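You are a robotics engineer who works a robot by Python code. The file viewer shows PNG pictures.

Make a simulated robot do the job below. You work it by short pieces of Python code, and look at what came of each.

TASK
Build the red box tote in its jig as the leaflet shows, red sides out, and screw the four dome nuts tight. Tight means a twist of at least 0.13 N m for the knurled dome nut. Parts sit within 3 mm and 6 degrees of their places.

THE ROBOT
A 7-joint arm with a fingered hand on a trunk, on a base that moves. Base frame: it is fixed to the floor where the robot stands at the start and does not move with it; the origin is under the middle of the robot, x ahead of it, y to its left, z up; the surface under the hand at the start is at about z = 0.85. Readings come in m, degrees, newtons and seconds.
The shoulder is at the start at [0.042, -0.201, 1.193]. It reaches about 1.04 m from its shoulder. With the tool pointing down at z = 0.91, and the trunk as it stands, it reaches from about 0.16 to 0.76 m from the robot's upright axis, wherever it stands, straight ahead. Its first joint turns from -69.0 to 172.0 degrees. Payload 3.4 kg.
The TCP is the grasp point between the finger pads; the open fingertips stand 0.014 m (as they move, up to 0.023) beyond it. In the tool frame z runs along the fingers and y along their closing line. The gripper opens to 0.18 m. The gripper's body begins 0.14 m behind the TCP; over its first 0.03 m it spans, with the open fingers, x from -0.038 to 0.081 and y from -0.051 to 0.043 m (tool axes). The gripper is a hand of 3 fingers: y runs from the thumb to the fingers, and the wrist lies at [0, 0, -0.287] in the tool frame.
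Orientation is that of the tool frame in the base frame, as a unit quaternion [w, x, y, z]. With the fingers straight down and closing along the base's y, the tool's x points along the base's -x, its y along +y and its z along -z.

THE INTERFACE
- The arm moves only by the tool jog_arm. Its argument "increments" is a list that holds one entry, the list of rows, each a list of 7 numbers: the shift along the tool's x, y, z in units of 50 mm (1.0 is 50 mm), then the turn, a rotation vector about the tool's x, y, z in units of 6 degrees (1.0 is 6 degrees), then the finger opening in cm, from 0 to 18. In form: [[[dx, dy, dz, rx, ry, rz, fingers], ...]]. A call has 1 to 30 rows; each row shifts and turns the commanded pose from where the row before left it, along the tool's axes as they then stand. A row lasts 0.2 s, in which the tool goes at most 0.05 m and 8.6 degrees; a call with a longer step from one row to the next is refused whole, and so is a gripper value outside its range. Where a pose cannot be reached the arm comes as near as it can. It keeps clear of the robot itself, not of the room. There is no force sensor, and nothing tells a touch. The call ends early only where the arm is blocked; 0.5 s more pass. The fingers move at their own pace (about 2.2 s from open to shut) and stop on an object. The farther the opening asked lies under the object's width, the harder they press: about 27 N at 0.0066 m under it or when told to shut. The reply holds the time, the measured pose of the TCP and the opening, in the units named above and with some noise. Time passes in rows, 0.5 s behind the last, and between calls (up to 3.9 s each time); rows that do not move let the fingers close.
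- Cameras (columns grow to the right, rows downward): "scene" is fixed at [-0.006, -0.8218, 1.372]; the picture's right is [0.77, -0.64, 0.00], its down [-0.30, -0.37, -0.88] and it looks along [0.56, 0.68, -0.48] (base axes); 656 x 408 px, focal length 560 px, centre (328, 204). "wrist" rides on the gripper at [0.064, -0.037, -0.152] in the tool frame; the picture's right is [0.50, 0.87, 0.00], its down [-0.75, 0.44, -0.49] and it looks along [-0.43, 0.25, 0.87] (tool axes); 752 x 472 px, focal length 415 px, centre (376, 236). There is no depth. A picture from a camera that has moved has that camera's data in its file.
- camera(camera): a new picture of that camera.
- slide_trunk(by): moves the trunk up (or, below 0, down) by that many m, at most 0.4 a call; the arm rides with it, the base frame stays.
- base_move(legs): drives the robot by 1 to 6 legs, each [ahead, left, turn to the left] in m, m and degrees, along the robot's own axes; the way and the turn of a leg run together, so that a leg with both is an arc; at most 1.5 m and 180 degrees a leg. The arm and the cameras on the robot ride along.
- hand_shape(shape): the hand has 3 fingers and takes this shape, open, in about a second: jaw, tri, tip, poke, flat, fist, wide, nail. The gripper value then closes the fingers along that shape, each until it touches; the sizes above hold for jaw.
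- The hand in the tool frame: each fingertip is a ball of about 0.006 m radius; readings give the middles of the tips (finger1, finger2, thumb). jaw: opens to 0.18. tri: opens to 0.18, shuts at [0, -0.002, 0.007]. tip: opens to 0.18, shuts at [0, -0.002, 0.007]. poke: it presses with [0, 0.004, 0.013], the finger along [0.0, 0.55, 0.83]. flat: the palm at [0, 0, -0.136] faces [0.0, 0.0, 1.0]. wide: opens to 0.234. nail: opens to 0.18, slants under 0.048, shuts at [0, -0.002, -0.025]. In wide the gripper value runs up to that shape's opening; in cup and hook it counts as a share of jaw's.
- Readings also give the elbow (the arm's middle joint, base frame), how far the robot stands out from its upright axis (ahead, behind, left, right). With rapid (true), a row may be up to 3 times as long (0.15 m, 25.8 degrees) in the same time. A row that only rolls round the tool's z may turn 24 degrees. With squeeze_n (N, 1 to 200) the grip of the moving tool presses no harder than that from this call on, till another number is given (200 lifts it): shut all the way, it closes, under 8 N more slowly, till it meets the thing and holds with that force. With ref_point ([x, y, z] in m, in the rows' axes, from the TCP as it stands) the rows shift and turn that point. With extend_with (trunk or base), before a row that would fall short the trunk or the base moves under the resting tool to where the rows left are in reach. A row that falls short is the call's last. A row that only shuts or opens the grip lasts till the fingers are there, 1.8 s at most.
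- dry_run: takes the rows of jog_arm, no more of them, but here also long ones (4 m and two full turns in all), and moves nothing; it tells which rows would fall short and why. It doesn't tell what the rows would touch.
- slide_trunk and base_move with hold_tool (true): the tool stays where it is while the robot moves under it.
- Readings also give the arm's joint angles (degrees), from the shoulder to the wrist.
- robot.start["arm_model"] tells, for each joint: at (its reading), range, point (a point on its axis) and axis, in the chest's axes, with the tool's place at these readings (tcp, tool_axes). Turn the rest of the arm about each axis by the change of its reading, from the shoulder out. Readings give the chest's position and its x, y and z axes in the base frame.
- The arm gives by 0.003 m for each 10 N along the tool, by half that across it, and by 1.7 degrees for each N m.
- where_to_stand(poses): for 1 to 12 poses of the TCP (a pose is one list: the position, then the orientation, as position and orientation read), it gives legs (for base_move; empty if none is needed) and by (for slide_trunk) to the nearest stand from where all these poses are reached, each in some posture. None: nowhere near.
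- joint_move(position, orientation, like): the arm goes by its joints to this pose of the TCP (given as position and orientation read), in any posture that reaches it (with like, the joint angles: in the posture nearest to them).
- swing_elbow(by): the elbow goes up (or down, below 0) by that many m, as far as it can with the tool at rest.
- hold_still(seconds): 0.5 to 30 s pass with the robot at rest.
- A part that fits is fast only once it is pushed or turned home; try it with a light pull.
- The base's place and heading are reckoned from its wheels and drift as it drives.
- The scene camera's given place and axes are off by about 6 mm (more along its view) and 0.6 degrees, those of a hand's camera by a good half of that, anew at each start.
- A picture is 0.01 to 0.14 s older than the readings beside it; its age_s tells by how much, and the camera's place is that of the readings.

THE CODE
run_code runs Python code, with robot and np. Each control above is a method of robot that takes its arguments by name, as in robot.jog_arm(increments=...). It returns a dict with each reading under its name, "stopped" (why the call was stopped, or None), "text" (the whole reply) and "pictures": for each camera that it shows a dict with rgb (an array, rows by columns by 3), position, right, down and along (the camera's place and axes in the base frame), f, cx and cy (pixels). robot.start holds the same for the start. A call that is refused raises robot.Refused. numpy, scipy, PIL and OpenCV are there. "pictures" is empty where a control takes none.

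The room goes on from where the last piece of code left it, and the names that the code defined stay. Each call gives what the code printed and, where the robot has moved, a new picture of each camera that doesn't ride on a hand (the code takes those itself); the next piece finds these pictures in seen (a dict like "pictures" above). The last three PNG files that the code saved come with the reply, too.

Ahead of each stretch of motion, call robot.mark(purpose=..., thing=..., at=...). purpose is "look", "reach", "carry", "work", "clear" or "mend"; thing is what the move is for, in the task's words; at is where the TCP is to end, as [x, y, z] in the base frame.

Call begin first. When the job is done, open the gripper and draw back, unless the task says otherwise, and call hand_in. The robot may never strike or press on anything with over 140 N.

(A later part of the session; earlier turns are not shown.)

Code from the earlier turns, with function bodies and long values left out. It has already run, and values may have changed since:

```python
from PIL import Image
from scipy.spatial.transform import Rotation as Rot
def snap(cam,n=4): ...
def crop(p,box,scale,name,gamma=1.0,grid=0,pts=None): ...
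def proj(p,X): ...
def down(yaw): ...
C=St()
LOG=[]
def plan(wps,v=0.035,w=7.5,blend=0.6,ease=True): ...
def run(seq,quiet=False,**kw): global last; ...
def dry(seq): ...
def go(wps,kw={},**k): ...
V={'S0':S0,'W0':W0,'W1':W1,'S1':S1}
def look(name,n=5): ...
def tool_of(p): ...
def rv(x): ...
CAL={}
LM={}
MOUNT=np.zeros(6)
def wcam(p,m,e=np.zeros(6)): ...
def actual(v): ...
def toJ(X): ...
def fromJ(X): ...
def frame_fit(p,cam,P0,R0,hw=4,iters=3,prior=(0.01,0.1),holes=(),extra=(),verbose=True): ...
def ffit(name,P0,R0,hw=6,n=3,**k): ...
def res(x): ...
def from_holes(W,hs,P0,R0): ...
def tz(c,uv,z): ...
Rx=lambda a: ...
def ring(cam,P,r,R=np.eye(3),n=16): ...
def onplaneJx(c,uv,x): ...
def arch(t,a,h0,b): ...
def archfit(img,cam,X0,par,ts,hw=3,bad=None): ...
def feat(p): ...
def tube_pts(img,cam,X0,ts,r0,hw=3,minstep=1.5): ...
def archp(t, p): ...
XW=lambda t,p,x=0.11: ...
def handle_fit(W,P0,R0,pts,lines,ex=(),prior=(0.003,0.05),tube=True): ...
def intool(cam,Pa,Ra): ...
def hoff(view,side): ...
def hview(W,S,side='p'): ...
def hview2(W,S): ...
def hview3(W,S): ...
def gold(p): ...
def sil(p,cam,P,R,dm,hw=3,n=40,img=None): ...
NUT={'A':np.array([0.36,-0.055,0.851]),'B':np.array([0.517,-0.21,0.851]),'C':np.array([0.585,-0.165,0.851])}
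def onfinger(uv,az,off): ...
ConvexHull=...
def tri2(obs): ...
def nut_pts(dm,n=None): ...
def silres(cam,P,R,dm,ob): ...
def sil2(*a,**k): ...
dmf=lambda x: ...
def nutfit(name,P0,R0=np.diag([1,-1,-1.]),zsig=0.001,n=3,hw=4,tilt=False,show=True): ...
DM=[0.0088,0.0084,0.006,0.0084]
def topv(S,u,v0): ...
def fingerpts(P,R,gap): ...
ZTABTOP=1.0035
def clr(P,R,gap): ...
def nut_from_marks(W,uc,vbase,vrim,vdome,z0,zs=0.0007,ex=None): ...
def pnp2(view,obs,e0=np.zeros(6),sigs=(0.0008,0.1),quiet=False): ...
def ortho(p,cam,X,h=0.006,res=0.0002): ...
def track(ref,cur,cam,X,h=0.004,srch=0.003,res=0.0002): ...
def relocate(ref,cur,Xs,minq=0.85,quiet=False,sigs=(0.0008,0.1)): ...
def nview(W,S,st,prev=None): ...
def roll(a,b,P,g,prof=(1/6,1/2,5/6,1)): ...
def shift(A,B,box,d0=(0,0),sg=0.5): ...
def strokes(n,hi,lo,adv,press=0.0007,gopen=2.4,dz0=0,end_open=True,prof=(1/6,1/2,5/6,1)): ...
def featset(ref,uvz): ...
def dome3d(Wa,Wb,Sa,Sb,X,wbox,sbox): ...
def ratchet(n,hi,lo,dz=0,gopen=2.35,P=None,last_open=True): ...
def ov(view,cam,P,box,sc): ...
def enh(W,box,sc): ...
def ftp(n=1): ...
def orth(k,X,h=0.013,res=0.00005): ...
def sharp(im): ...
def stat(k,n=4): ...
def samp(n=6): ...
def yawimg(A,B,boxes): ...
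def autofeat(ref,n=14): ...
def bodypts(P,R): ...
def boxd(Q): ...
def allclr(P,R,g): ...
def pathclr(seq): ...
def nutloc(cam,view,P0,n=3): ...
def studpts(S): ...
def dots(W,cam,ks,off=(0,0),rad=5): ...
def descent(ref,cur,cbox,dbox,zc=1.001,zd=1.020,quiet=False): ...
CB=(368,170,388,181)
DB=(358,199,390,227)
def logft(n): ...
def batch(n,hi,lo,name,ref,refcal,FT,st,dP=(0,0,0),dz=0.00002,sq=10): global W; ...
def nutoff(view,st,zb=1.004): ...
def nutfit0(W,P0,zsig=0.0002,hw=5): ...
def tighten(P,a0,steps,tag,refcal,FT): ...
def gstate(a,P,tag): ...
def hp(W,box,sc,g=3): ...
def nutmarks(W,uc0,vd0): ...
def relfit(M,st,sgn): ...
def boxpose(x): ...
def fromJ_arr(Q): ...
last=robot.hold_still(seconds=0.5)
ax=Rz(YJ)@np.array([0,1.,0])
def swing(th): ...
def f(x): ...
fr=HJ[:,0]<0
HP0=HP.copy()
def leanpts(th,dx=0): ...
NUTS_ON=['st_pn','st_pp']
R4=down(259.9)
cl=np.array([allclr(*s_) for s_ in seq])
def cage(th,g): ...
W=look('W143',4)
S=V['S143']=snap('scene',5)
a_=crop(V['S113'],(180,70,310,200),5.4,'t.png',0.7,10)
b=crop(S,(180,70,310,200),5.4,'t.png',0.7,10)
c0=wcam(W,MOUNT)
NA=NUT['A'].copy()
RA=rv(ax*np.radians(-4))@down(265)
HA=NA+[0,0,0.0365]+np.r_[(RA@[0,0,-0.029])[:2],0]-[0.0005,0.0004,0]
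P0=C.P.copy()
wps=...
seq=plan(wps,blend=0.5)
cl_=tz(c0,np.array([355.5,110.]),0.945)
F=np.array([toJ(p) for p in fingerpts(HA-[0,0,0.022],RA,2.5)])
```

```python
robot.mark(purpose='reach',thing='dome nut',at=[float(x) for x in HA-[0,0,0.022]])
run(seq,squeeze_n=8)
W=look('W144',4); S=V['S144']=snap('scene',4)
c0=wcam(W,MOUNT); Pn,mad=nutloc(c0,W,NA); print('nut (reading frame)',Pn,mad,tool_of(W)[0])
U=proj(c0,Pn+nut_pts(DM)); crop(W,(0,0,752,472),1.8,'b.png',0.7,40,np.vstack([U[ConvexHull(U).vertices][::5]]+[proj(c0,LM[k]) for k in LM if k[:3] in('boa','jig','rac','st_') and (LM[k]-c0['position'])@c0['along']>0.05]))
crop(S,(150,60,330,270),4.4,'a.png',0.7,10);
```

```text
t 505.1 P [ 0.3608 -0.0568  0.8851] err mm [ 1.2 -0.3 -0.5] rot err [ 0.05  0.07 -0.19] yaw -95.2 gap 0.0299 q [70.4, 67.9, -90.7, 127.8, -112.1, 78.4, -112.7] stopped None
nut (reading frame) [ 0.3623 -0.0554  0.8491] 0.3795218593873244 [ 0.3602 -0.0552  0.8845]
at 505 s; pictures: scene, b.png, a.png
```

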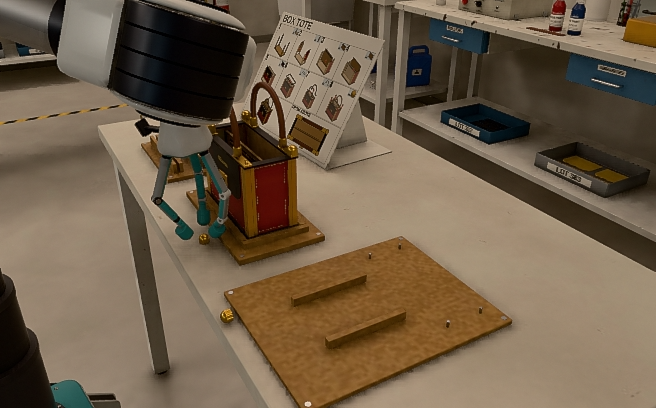

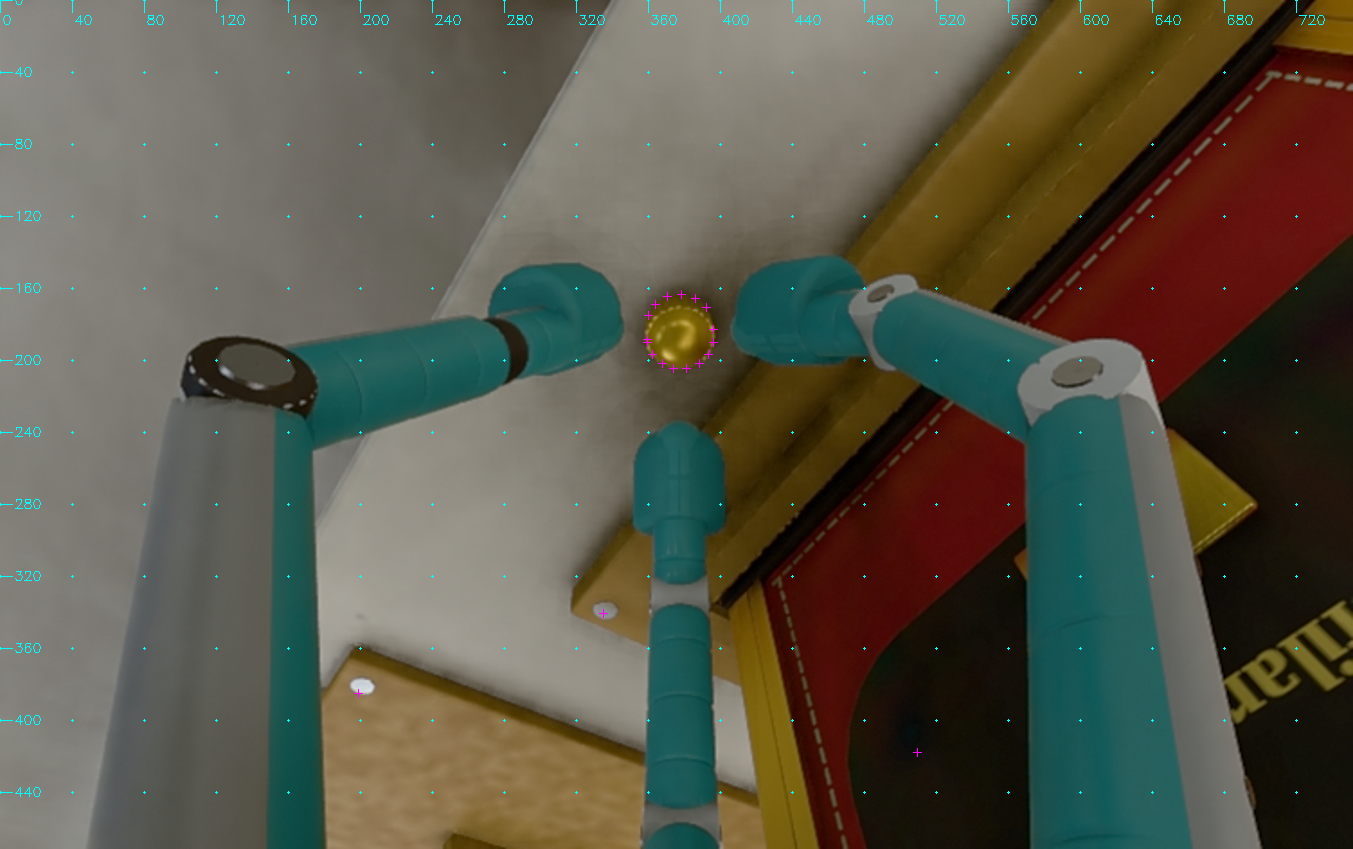

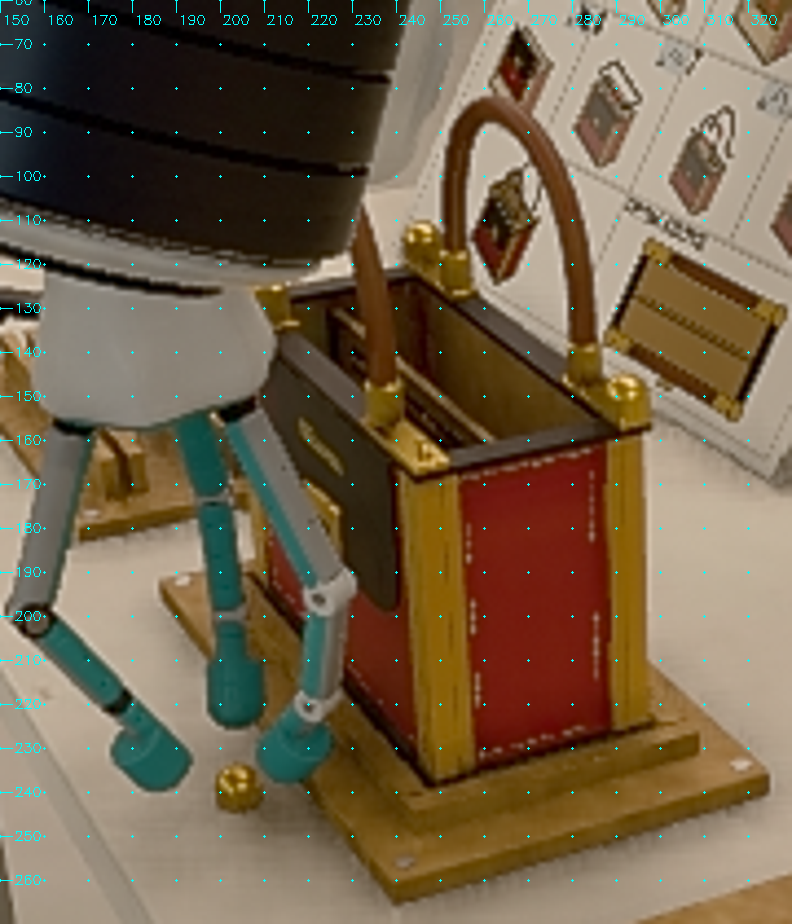

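```python
tgt=np.r_[Pn[:2]+(RA@[0,0,-0.007])[:2]-[0.0007,0.0002],0.8645]
seq=plan([(tgt+(RA@[0,0,-0.010]),None,2.7,0.012),(tgt,None,2.5,0.008)],blend=0.4)
run(seq+[(tgt,RA,0)],squeeze_n=8); print(ftp())
robot.mark(purpose='carry',thing='dome nut',at=[float(x) for x in LM['st_np']+[0,0,0.012]])
run([(tgt+[0,0,0.003],RA,0),(tgt+[-0.001,0,0.011],RA,0),(tgt+[-0.002,0,0.02],RA,0)]); print(ftp())
W=look('W145',4)
Image.fromarray(np.hstack([crop(V[k],(340,165,415,240),9,'t.png',0.5,5) for k in ('W112','W145')])).save('a.png')
```

```text
t 507.3 P [ 0.3619 -0.0552  0.8635] err mm [ 0.8  0.3 -1. ] rot err [-0.04 -0.   -0.03] yaw -95.0 gap 0.0159 q [68.4, 66.8, -91.6, 126.1, -114.4, 76.6, -112.5] stopped None
('rad', array([13.4, 14.4, 11.5]), 'az', array([ 31., 151., -91.]), 'z', array([6.9, 7.5, 5.5]))
t 508.4 P [ 0.3617 -0.0548  0.8825] err mm [ 2.6  0.7 -2. ] rot err [ 0.04 -0.09 -0.03] yaw -95.0 gap 0.0156 q [69.8, 67.6, -90.3, 127.7, -112.5, 78.4, -112.5] stopped None
('rad', array([12.5, 14.4, 12. ]), 'az', array([ 28., 151., -88.]), 'z', array([7. , 7.5, 6.1]))
at 508 s; pictures: scene, t.png, a.png
```

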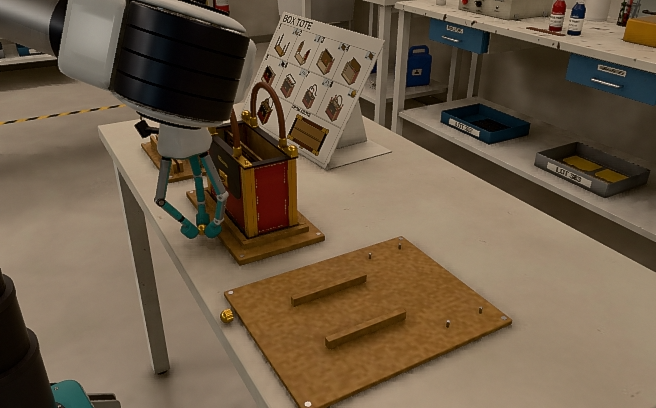

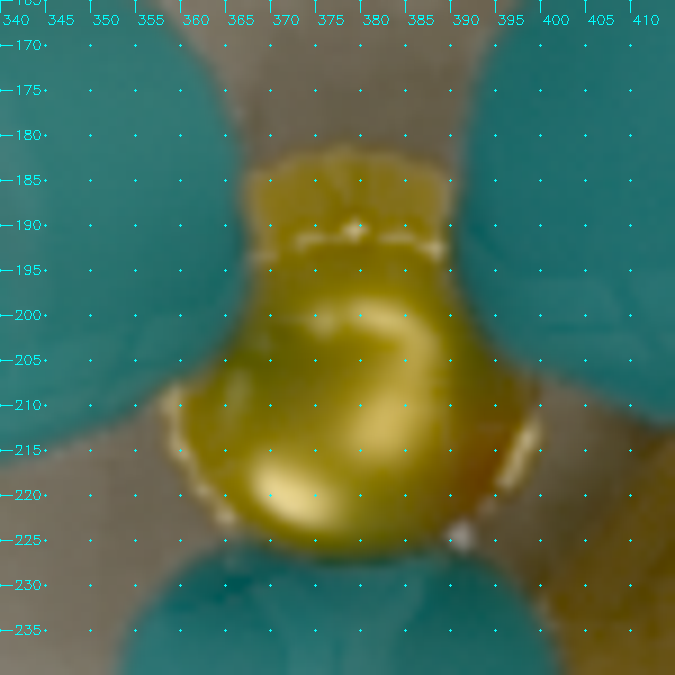

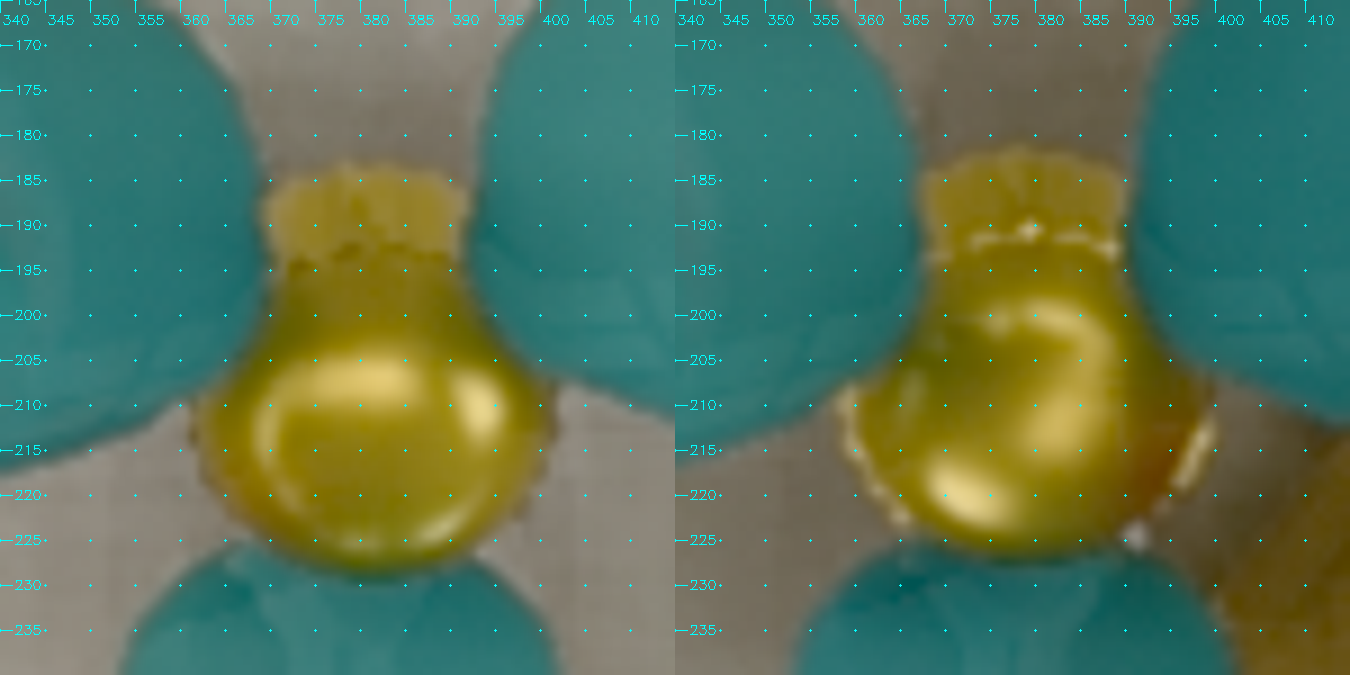

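```python
yn=nut_from_marks(W,378.8,181.4,190.3,227.2,0.0135,0.001,ex=lambda y:[(y[0]+0.0005)/0.0007,(y[1]-0.0008)/0.0007]); YN=yn.copy()
snp=LM['st_np']+[-0.0002,-0.0003,0]
Rt_=down(265).T@(rv(ax*np.radians(-2))@down(265)); R5=down(321)@Rt_
H=snp+[0,0,0.026]-R5@yn
wps=[(fromJ([-0.122,-0.025,0.95]),rv(ax*np.radians(-4))@down(272),0,0.04),(fromJ([-0.125,0.045,1.03]),down(298)@Rt_,0,0.045),(fromJ([-0.09,0.105,1.052]),R5,0,0.035),(H,R5,0,0.02)]
seq=plan(wps,blend=0.65,w=8.3); cl=np.array([allclr(*s_) for s_ in seq]); print(cl.T); dry(seq)
assert cl[:,0].min()>12 and cl[:,1].min()>18 and cl[:,3].min()>18
run(seq)
W=look('W146',5); S=V['S146']=snap('scene',5); print(ftp())
c0=wcam(W,MOUNT); 
ks=[k for k in LM if k[:3] in('jig','rac','boa','st_') and (LM[k]-c0['position'])@c0['along']>0.05]
crop(W,(0,0,752,472),1.8,'b.png',0.7,40,[proj(c0,LM[k]) for k in ks])
print({k:proj(c0,LM[k]).round(1) for k in ks})
crop(W,(335,140,420,240),10,'a.png',0.6,5,[proj(c0,snp)]);
```

```text
nut in tool [-0.204   0.6909 13.7395] [-0.   1.1 -1.   0.1  0.2  0.4 -0.2]
[[ 46.  42.  43.  44.  35.  29.  29.  36.  44.  40.  25.  18.]
 [ 35.  38.  44.  47.  53.  60.  59.  55.  49.  42.  40.  40.]
 [124. 124. 131. 144. 152. 140. 125. 113. 102.  89.  77.  70.]
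 [ 27.  36.  41.  53.  70.  85.  94. 101. 105. 102.  99.  98.]
 [ 50.  79. 107. 131. 152. 169. 177. 183. 187. 187. 186. 186.]]
12 rows: every row is in reach
fingertips at the last pose, as now bent (base frame): [[0.444, 0.077, 1.043], [0.463, 0.063, 1.043], [0.442, 0.056, 1.043]]
t 511.4 P [0.4491 0.0646 1.0486] err mm [ 1.4 -0.1 -1.9] rot err [ 0.02 -0.34 -0.05] yaw -39.0 gap 0.0143 q [87.2, 45.4, -82.2, 113.3, -91.3, 94.1, -163.4] stopped None
('rad', array([13.4, 14.4, 11. ]), 'az', array([ 34., 151., -90.]), 'z', array([6.9, 7.5, 7.1]))
{'board_nn': array([-462. ,  -25.8]), 'board_np': array([-78.4, -20.5]), 'board_pn': array([-155.5,  326.4]), 'board_pp': array([ 83.3, 323.8]), 'jig_nn': array([64.9, 60.9]), 'jig_np': array([416.3,  63.9]), 'jig_pn': array([122.8, 227.3]), 'jig_pp': array([406.9, 226.3]), 'rack_nn': array([540.5,  43.1]), 'rack_np': array([812.7,  45.9]), 'rack_pn': array([498.6, 255.6]), 'st_nn': array([-30.8, 178.8]), 'st_np': array([374.5, 178.8]), 'st_pn': array([ 39.4, 311. ]), 'st_pp': array([373.1, 307.8]), 'rack_pp': array([707. , 254.3])}
at 511 s; pictures: scene, b.png, a.png
```

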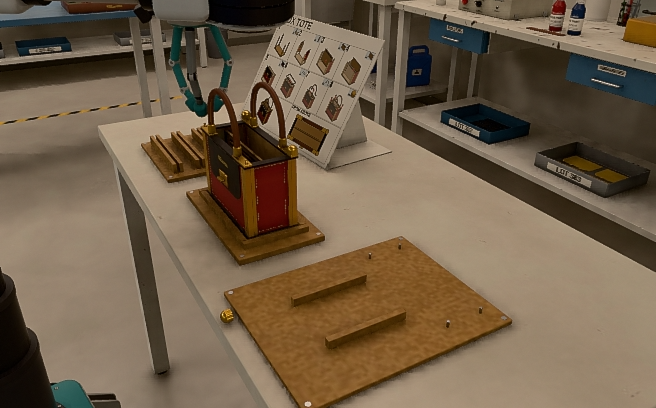

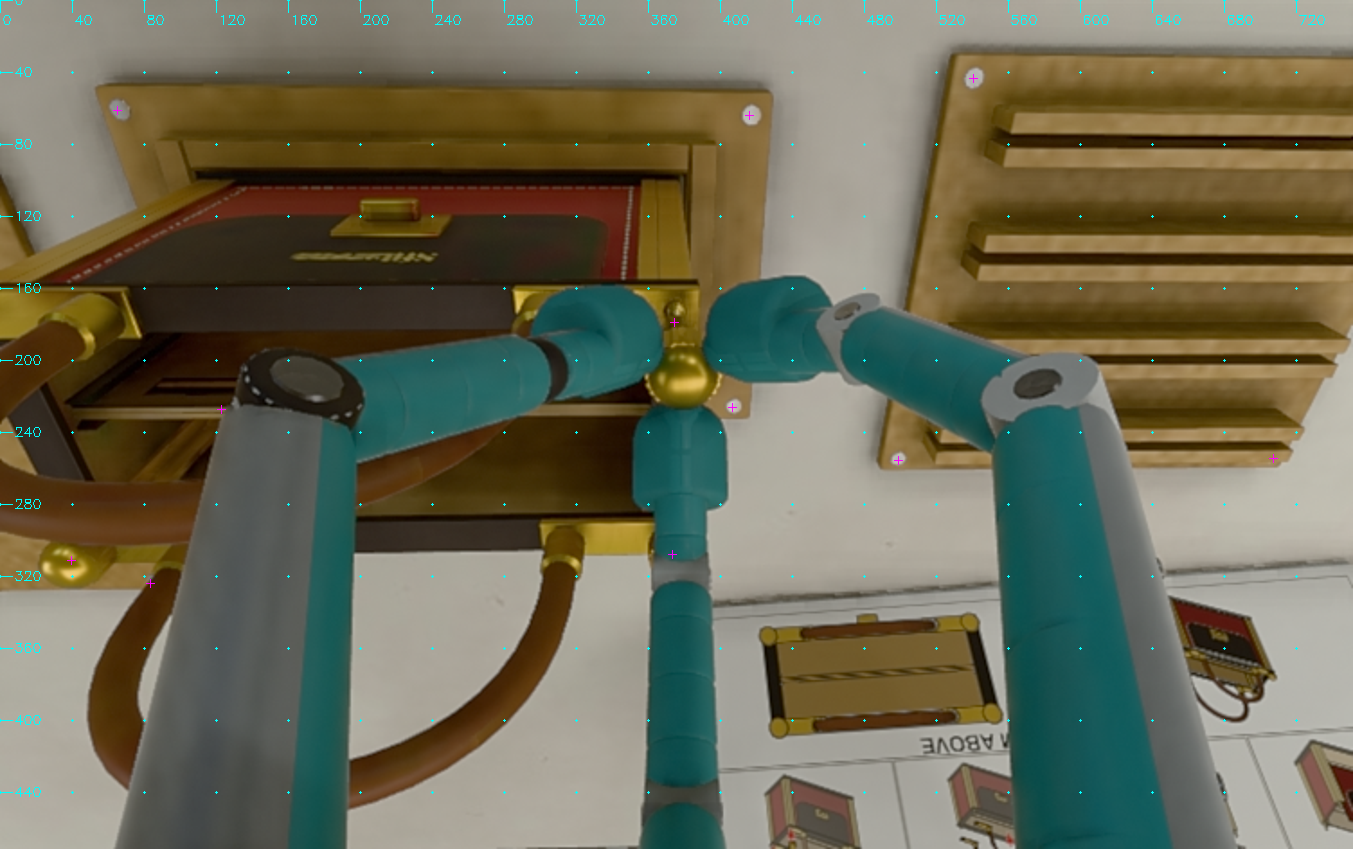

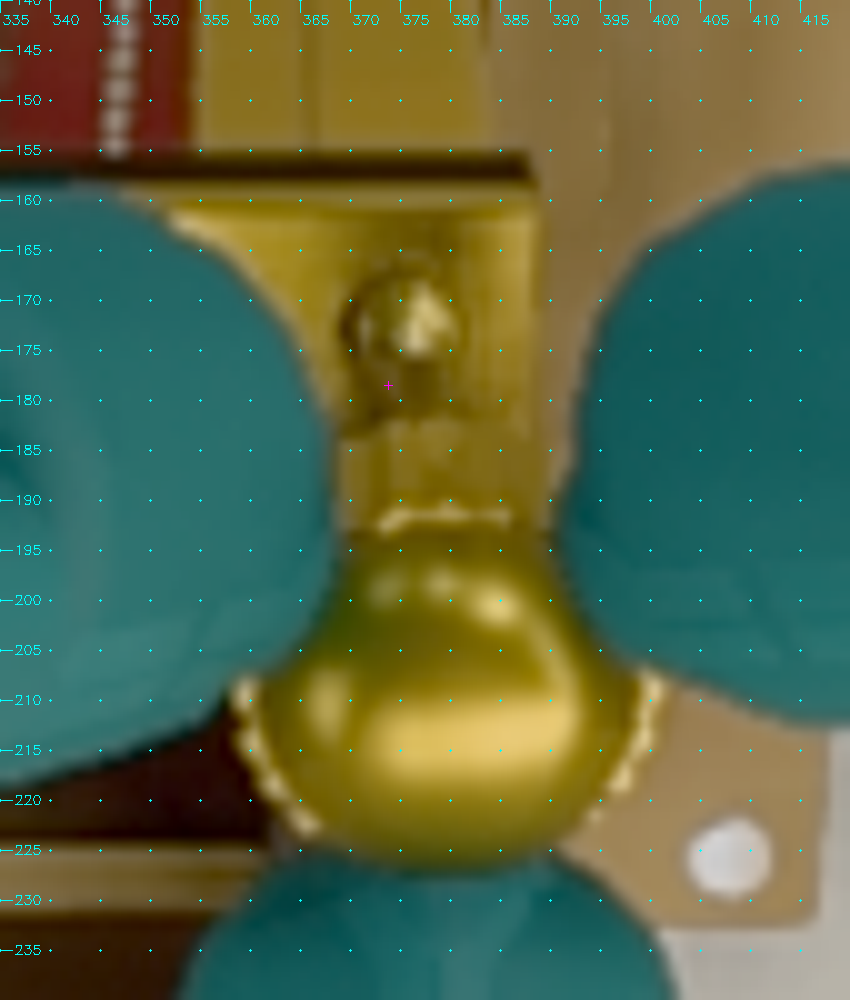

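```python
obs=dots(W,c0,['jig_nn','jig_np','jig_pp','rack_nn','rack_pn'],(0.8,0),rad=6); cam=pnp2('W146',obs,np.zeros(6),sigs=(0.0012,0.25)); Pa,Ra=actual('W146'); print(Pa,(Pa-C.P)*1000)
def studfrom(cam,u,vbase,vtip):
    out=[]
    for v,z in((vbase,ZTABTOP),(vtip,1.0108)):
        e=tz(cam,np.array([u,v]),z); d=(e-cam['position'])[:2]; d/=np.linalg.norm(d); out.append(e[:2]+0.0025*d)
    print('stud from foot/tip',out); return np.r_[np.mean(out,0),1.0108]
snp=studfrom(cam,376.0,167.8,175.5); print(snp,(snp-LM['st_np'])*1000)
yn=nut_from_marks(W,379.2,181.8,190.5,227.2,0.0136,0.0007,ex=lambda y:[(y[0]+0.0003)/0.0007,(y[1]-0.001)/0.0007]); YN=yn.copy()
print('nut-stud',(Pa+Ra@yn-snp)*1000)
FT_np=[LM[k] for k in('jig_nn','jig_np','jig_pp','rack_nn','rack_pn')]+featset('W146',[(428,52,0.859),(552,70,0.875),(548,140,0.875),(92,78,0.869)])
bias=np.array([0.001,0.0005,-0.002])
tgt=snp+[0,0,0.002]-R5@yn-bias; print(tgt,(tgt-C.P)*1000)
go([(tgt,None,0,0.008)],blend=0.5)
W=look('W147',3); relocate('W146','W147',FT_np,sigs=(0.0015,0.25)); Pa,Ra=actual('W147'); print('nut-stud',(Pa+Ra@yn-snp)*1000,'actual-cmd',(Pa-C.P)*1000)
crop(W,(335,150,420,240),10,'a.png',0.6,5,[proj(CAL['W147'],snp)]);
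```

```text
jig_nn [65.92 61.  ] [0.98 0.14]
jig_np [417.47  64.12] [1.15 0.24]
jig_pp [407.87 225.87] [ 1.02 -0.42]
rack_nn [541.45  43.4 ] [0.94 0.34]
rack_pn [499.4  255.14] [ 0.78 -0.41]
W146 e [-0.7236 -1.147   0.2083] [ 0.082  -0.1397  0.0105] res [ 0.3  0.1  0.  -0.4 -0.4  0.8  0.2 -0.6 -0.5  0.3]
[0.4481 0.065  1.0473] [ 0.3758  0.2849 -3.2003]
stud from foot/tip [array([0.4482, 0.0658]), array([0.4492, 0.0654])]
[0.4487 0.0656 1.0108] [-0.153  -0.1251  0.033 ]
nut in tool [-0.1861  0.8811 13.7215] [ 0.   0.7 -1.   0.4  0.2  0.2 -0.2]
nut-stud [ 0.5562  0.2941 22.8028]
[0.4467 0.0642 1.0285] [ -1.0583  -0.4836 -21.9916]
t 512.6 P [0.447  0.064  1.0286] err mm [ 0.3 -0.2  0.1] rot err [-0.02 -0.45 -0.05] yaw -39.0 gap 0.014 q [85.4, 45.6, -83.1, 113.7, -93.4, 92.6, -163.3] stopped None
match [0.99, 0.99, 0.94, 0.99, 0.99, 0.99, 0.98, 1.0, 0.98]
W147 e [-0.0523 -1.0615  0.2864] [ 0.1347 -0.1366  0.0235] res [ 0.2  0.2 -0.  -0.  -0.8  0.3 -0.1 -0.   0.3 -0.4 -0.2  1.   1.7  0.2 -0.2 -0.8 -0.1 -0.4]
nut-stud [-0.6113 -0.1531  2.1747] actual-cmd [ 0.2527  0.3328 -1.8371]
at 513 s; pictures: scene, a.png
```

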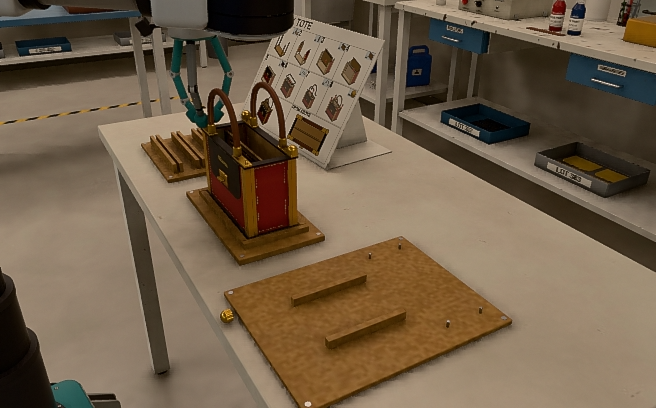

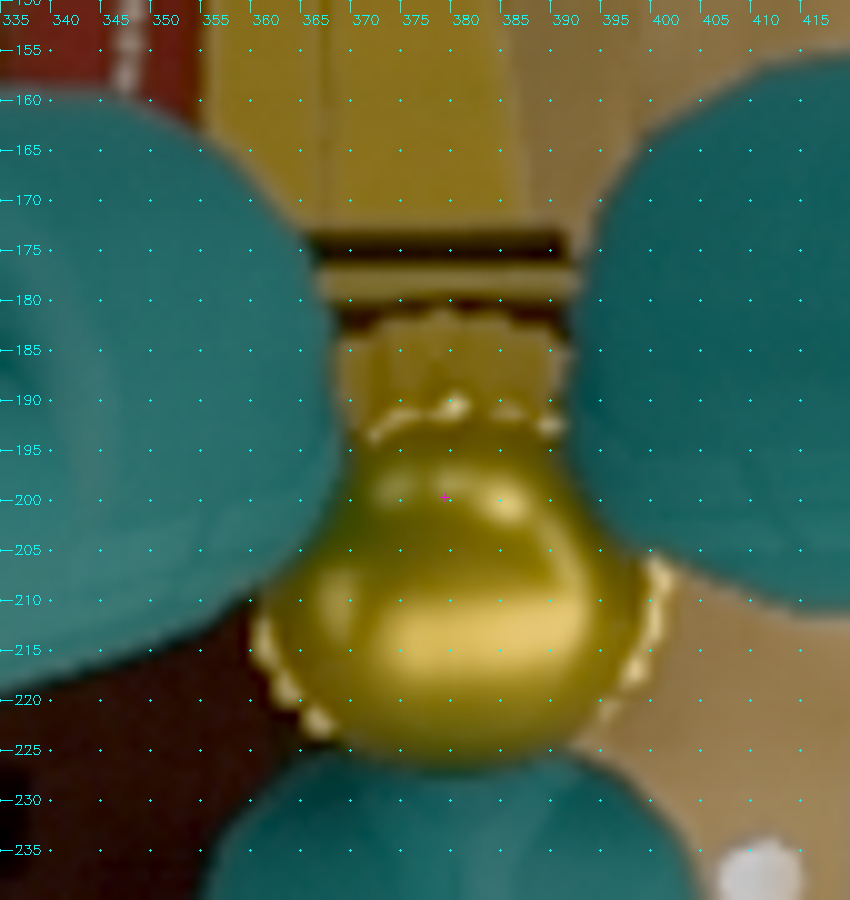

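```python
yn=YN+[0.00025,0.00045,0]
P=C.P+[0.0005,-0.0003,-0.0043]
run([(C.P+(P-C.P)*[1,1,0.45],R5,0),(P,R5,0)])
W=look('W148',3); relocate('W146','W148',FT_np,sigs=(0.0015,0.25),quiet=True); Pa,Ra=actual('W148'); print('nut-stud',(Pa+Ra@yn-snp)*1000,'actual-cmd',(Pa-C.P)*1000, ftp())
print('nut shift in grip',shift(V['W147'],W,(366,196,396,226)))
Image.fromarray(np.hstack([crop(V[k],(340,160,415,240),9,'t.png',0.6,5) for k in ('W147','W148')])).save('a.png')
```

```text
t 513.2 P [0.4475 0.0648 1.0244] err mm [0.3 0.9 0.2] rot err [ 0.02 -0.34 -0.05] yaw -39.0 gap 0.0138 q [85.0, 45.6, -83.3, 113.6, -93.8, 92.2, -163.5] stopped None
nut-stud [-0.3419  0.0866 -1.3738] actual-cmd [-0.0597  0.3529 -1.1027] ('rad', array([13.4, 13. , 11. ]), 'az', array([ 34., 146., -90.]), 'z', array([6.9, 7.4, 7.1]))
nut shift in grip (array([ 0.2234, -0.3913]), np.float64(0.9960099716132319))
at 513 s; pictures: scene, t.png, a.png
```

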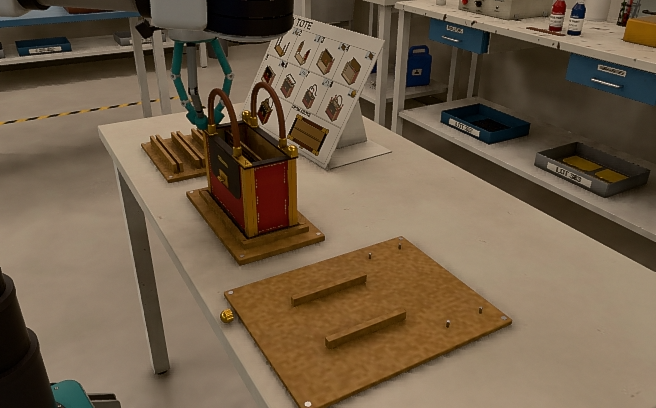

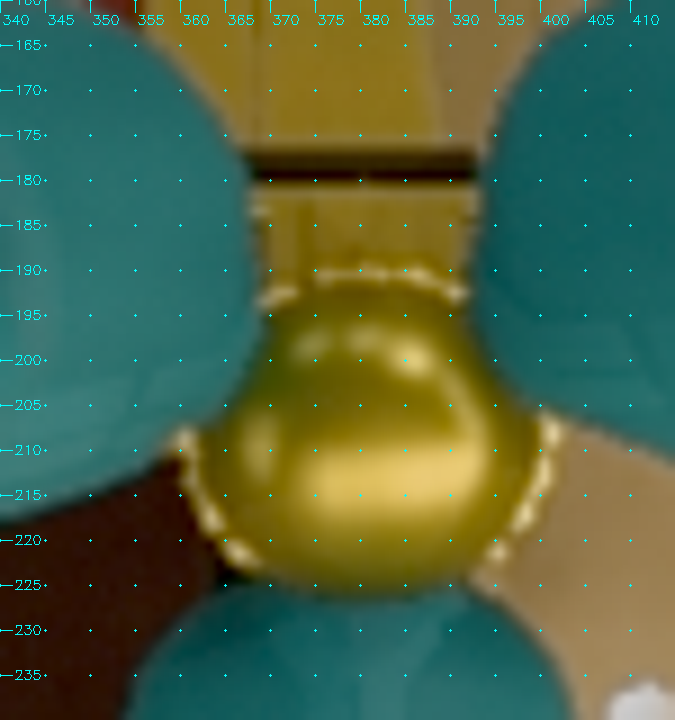

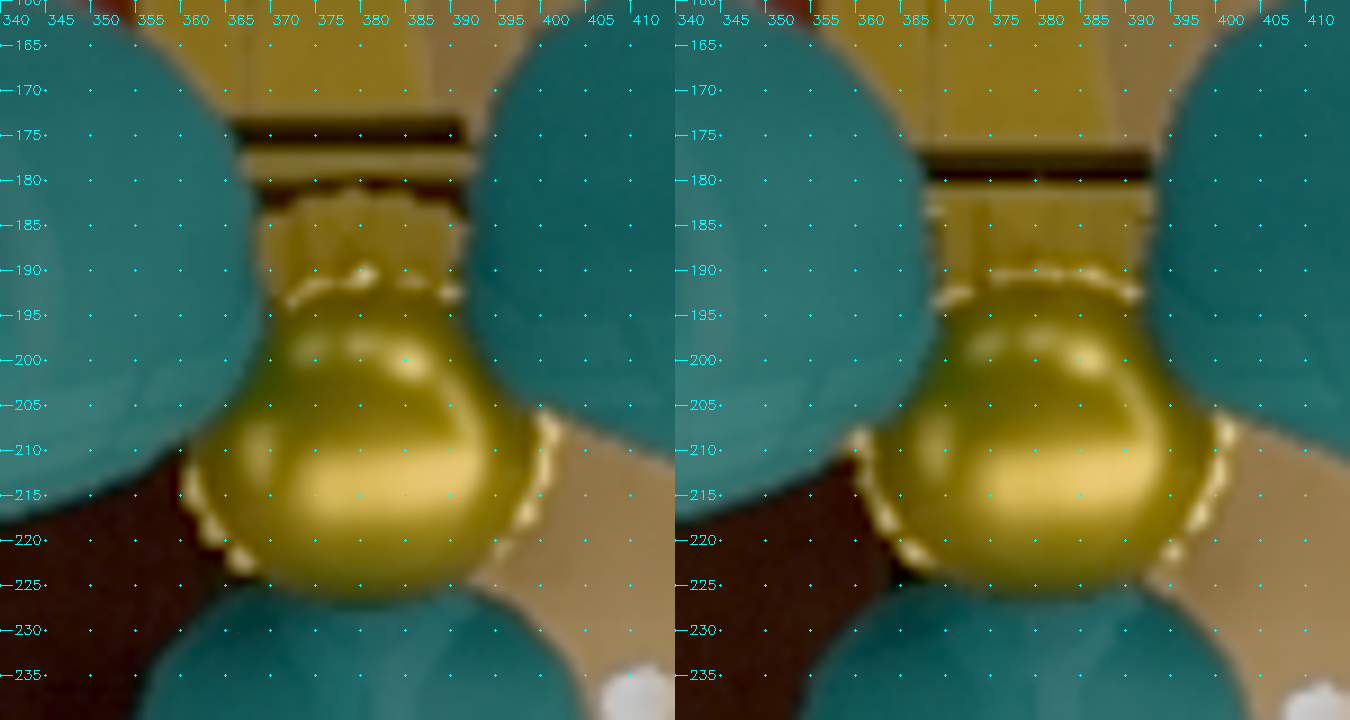

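```python
robot.mark(purpose='work',thing='dome nut',at=[float(x) for x in np.r_[snp[:2],1.018]])
N0=C.P+R5@yn; seq=[]; rt=Rot.from_matrix(Rt_).as_rotvec()
for f in (0.08,0.3,0.58,0.83,0.96,1):
    R=down(321-63*f)@rv(rt*(1-f)); seq.append((N0-R@yn-[0,0,0.0013*min(1,1.5*f)],R,0))
Pc=np.r_[snp[:2]-[0.0004,0.0004],1.0210]; P1=seq[-1][0]; print(N0,Pc)
seq.append((P1,down(258),2.4))
for f in (0.2,0.55,0.86,0.98): seq.append((P1+(Pc-P1)*f/0.98,down(258+64*f),2.4))
print([round(clr(*s)) for s in seq])
run(seq,rapid=True,squeeze_n=8)
W=look('W149',4); relocate('W146','W149',FT_np,sigs=(0.0015,0.25),quiet=True); Pa,Ra=actual('W149'); print('tcp-stud',(Pa-snp)*1000,'actual-cmd',(Pa-C.P)*1000, ftp())
Image.fromarray(np.hstack([crop(V[k],(340,160,415,240),9,'t.png',0.6,5) for k in ('W148','W149')])).save('a.png')
```

```text
[0.4483 0.0653 1.0105] [0.4483 0.0652 1.021 ]
[16, 22, 23, 16, 12, 11, 10, 17, 26, 17, 13]
t 516.8 P [0.4479 0.0667 1.0201] err mm [-0.4  1.5 -0.9] rot err [ 0.18 -0.18  0.13] yaw -39.2 gap 0.0242 q [85.2, 44.1, -84.3, 111.7, -93.2, 93.3, -163.6] stopped None
tcp-stud [-0.817   0.0815  7.9676] actual-cmd [-0.417   0.4815 -2.2324] ('rad', array([17.8, 18.6, 18.7]), 'az', array([ 32., 149., -89.]), 'z', array([7.2, 5.8, 5.9]))
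at 517 s; pictures: scene, t.png, a.png
```

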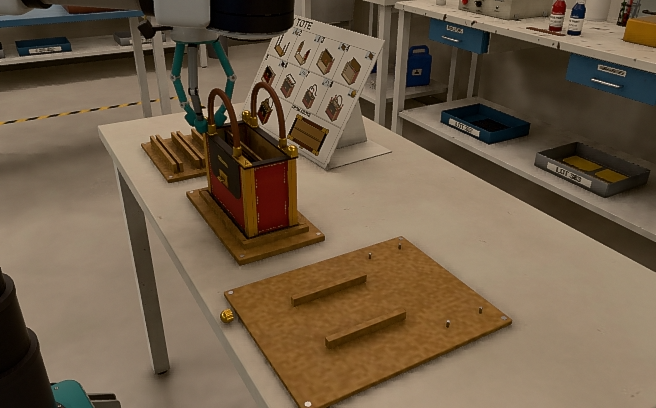

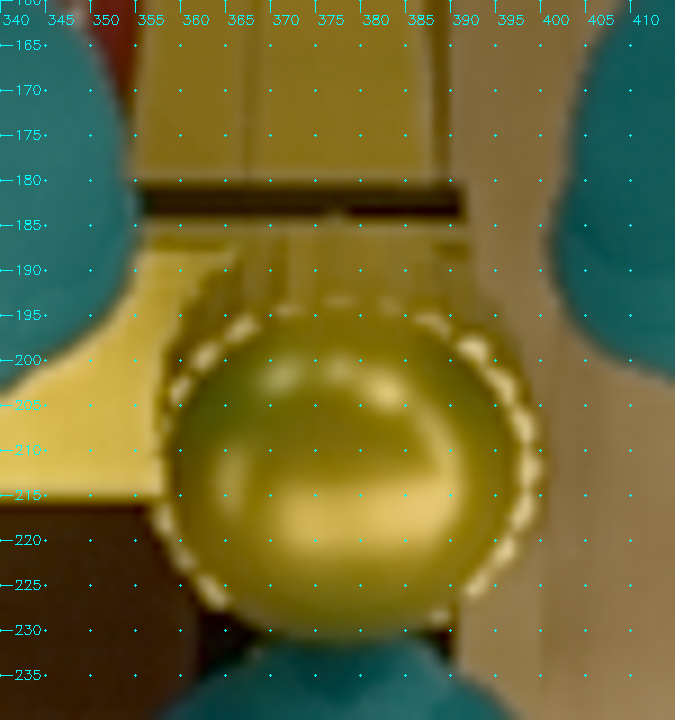

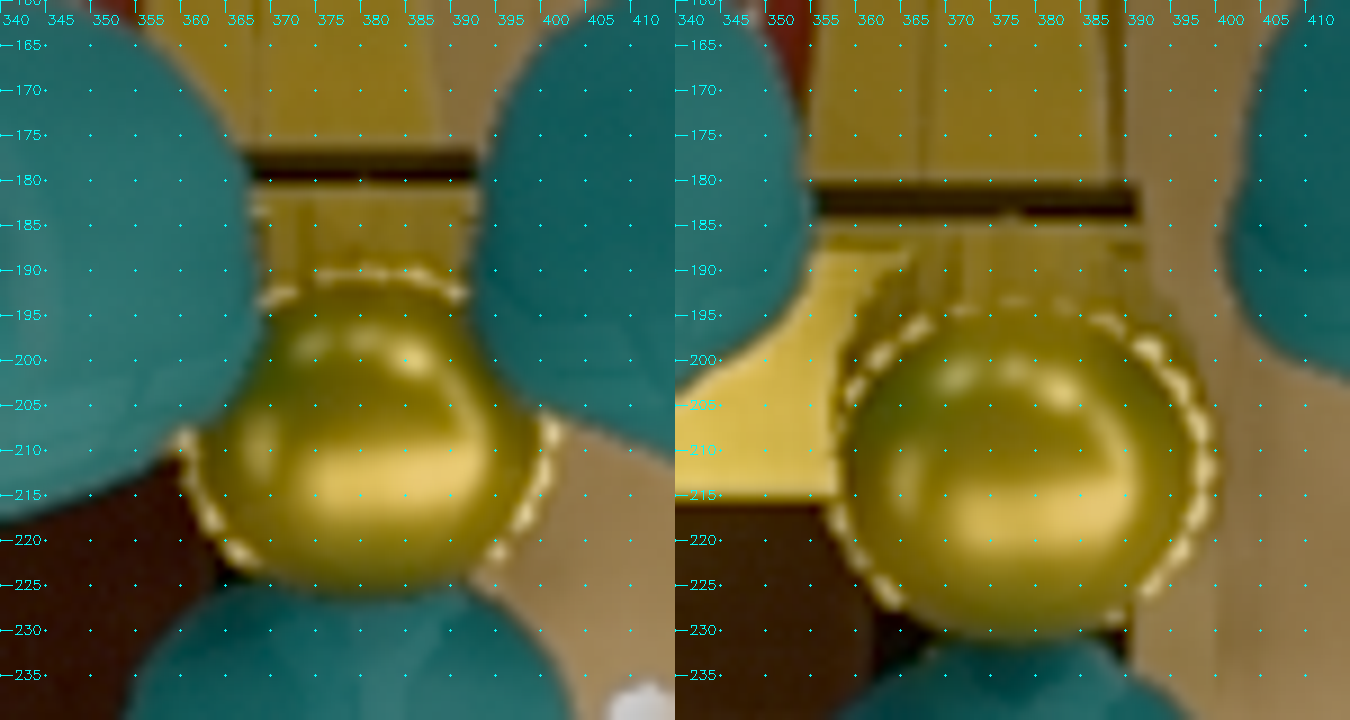

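```python
import inspect
print(C.P, C.g, CB, DB)
print([k for k in last.keys()])
Image.fromarray(np.hstack([crop(V[k],(340,160,415,240),9,'t.png',0.6,5) for k in ('W149',)])).save('a.png')
Image.fromarray(np.clip(V['W149']['rgb'],0,255).astype(np.uint8)).save('b.png')
```

```text
[0.4483 0.0652 1.021 ] 2.4 (368, 170, 388, 181) (358, 199, 390, 227)
['stopped', 'text', 'clock', 'position', 'orientation', 'finger_gap', 'shape', 'fingertips', 'joint angles', 'elbow', "joints allow a turn about the tool's z of", 'trunk travel left (down, up)', 'robot x, y, heading', 'stands out', 'chest position', 'chest axes', 'pictures']
at 517 s; pictures: t.png, a.png, b.png
```

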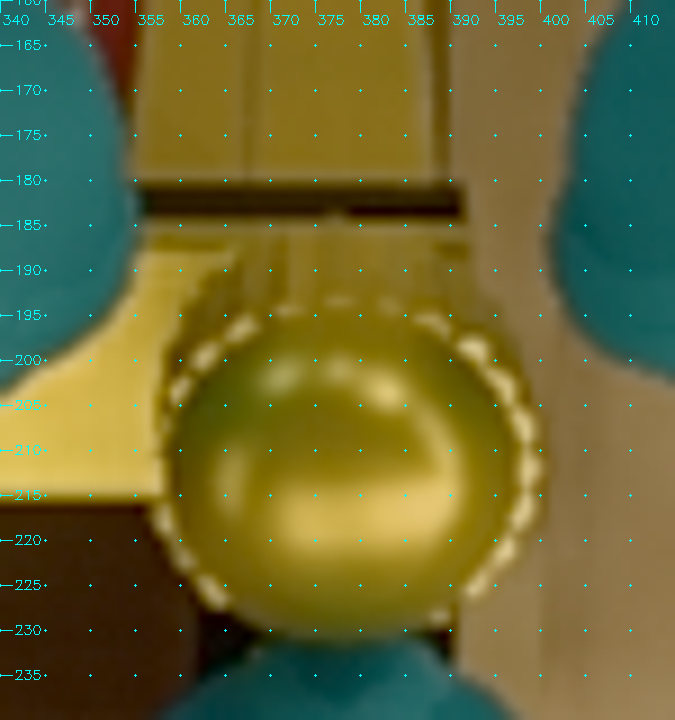

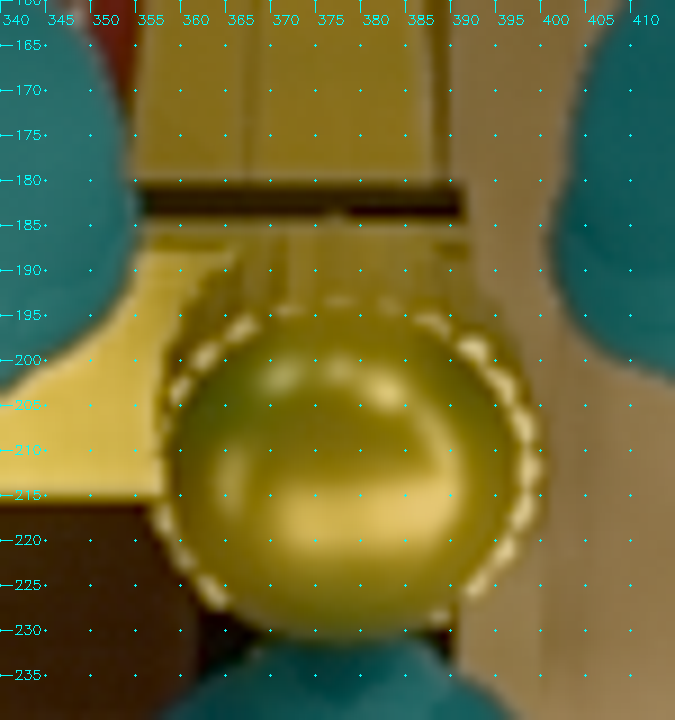

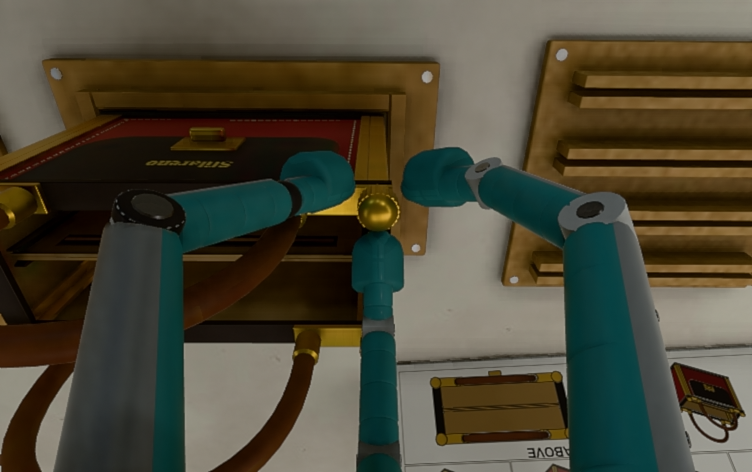

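```python
CB=(378,173,397,182); DB=(362,198,394,226)
print(NUTS_ON)
for a in (322,300,280,258): print(a, allclr(C.P,down(a),2.35), allclr(C.P,down(a),1.7))
robot.mark(purpose="work",thing="dome nut",at=[float(x) for x in C.P])
r=batch(7,321,258,'W150','W149','W146',FT_np,snp,dz=0.00004,sq=8)
```

```text
['st_pn', 'st_pp']
322 [ 12.  10.  40.  73. 157.] [ 12.  10.  42.  73. 157.]
300 [ 23.  10.  44.  72. 157.] [ 23.  10.  46.  72. 157.]
280 [ 22.  10.  55.  72. 157.] [ 22.  10.  56.  72. 157.]
258 [ 11.  10.  64.  73. 157.] [ 11.  10.  65.  73. 157.]
t 523.5 P [0.4505 0.0668 1.019 ] err mm [ 2.2  1.6 -1.9] rot err [ 0.16 -0.01  0.13] yaw -100.0 gap 0.015 q [84.4, 43.9, -83.2, 111.3, -93.5, 94.1, -103.1] stopped None
t 530.3 P [0.449  0.065  1.0202] err mm [ 0.7 -0.2 -0.6] rot err [-0.11  0.04 -0.09] yaw -40.3 gap 0.0234 q [85.6, 44.0, -84.3, 111.5, -92.8, 93.5, -162.6] stopped None
t 535.7 P [0.4497 0.0657 1.0191] err mm [ 1.4  0.5 -1.6] rot err [ 0.12  0.32 -0.09] yaw -40.3 gap 0.0203 q [84.4, 43.7, -83.5, 111.1, -93.4, 93.9, -162.9] stopped None
tcp-stud [0.4568 0.6082 7.9105] actual-cmd [ 0.8568  1.0082 -2.0095]
descent 0.88 mm side res [-0.63  0.  ] box shift [-0.8  0.3  0. ] q 0.85 0.98
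523.5 gap 0.015 rad [10.8 13.2 13.4] az [ 31. 138. -89.] z [6.7 6.1 7.2]
at 536 s; pictures: scene, t.png, a.png
```

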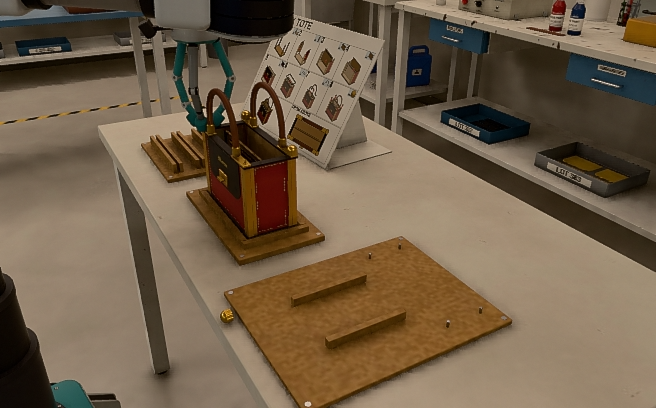

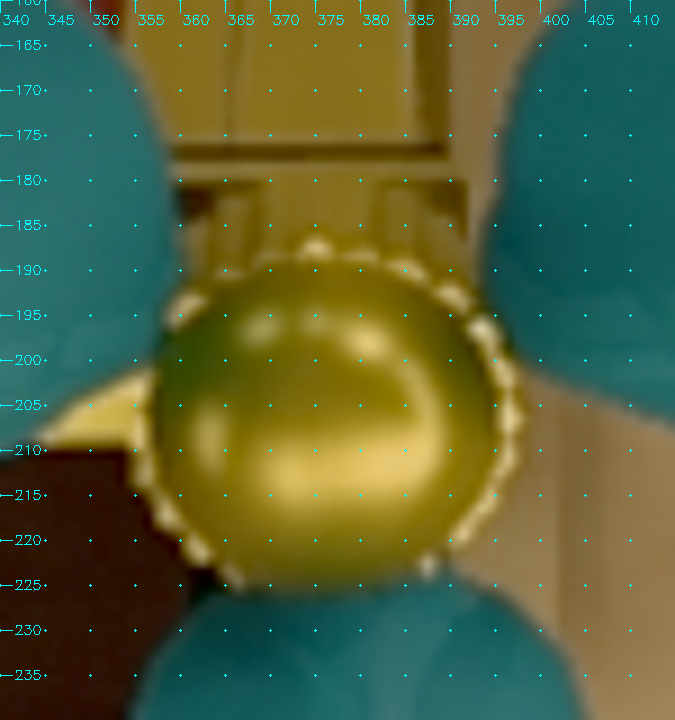

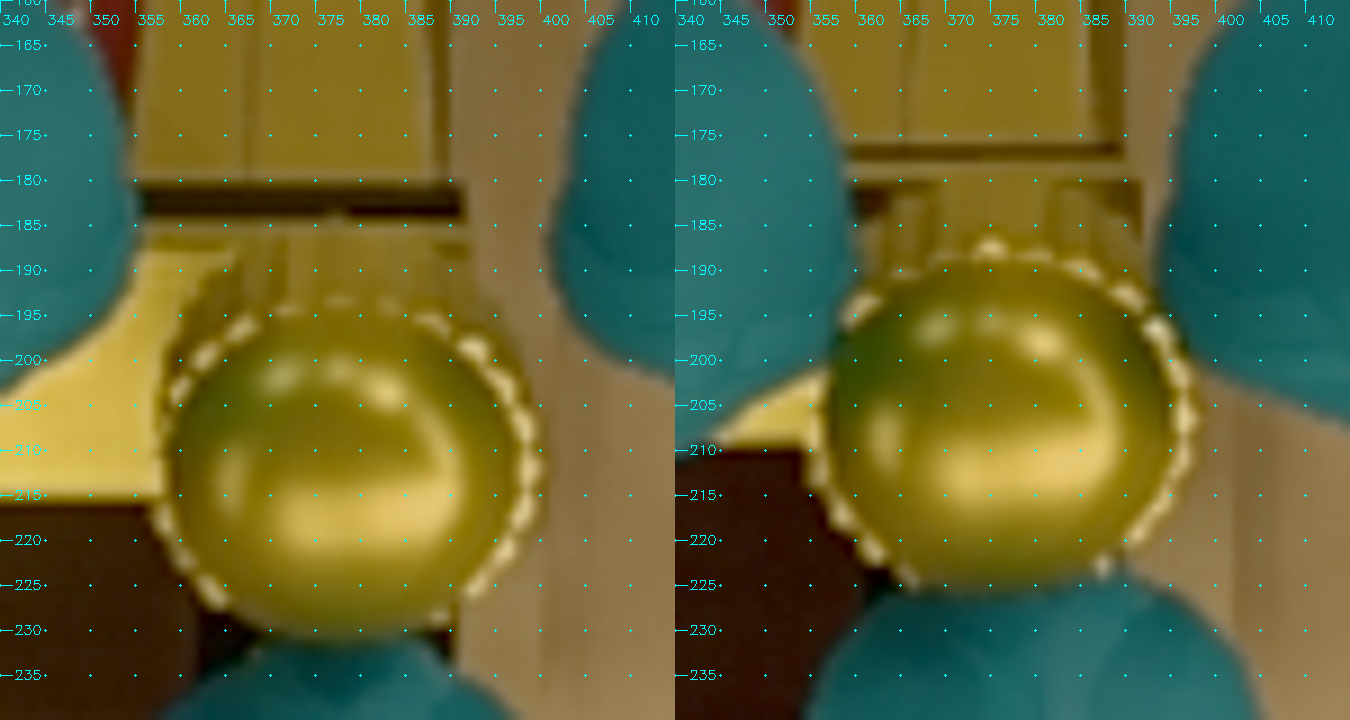

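```python
print(ftp())
for P_,R_,g_,r in LOG[-4:]:
    print(r['clock'],g_,r['finger_gap'],r['fingertips'])
print(V['W150']['reply'])
Image.fromarray(np.vstack([crop(V[k],(0,40,480,420),2,'t.png',0.7,0) for k in ('W149','W150')])).save('a.png')
W=look('W150b',4)
Image.fromarray(np.hstack([crop(V[k],(320,140,435,260),6,'t.png',0.6,5) for k in ('W150','W150b')])).save('b.png')
```

```text
('rad', array([14.6, 13.1, 15.1]), 'az', array([ 28., 146., -90.]), 'z', array([7.7, 6. , 6.3]))
516.8 2.4 0.0242 [[0.0151, 0.0094, 0.0072], [-0.016, 0.0095, 0.0058], [0.0004, -0.0187, 0.0059]]
523.5 0 0.015 [[0.0092, 0.0056, 0.0067], [-0.0099, 0.0088, 0.0061], [0.0002, -0.0134, 0.0072]]
530.3 2.35 0.0234 [[0.0157, 0.0096, 0.0079], [-0.0154, 0.0092, 0.0066], [0.0005, -0.0198, 0.0084]]
535.7 2.35 0.0203 [[0.0129, 0.0069, 0.0077], [-0.0108, 0.0074, 0.006], [0.0001, -0.0151, 0.0063]]
{'stopped': None, 'taken': ''}
at 536 s; pictures: a.png, t.png, b.png
```

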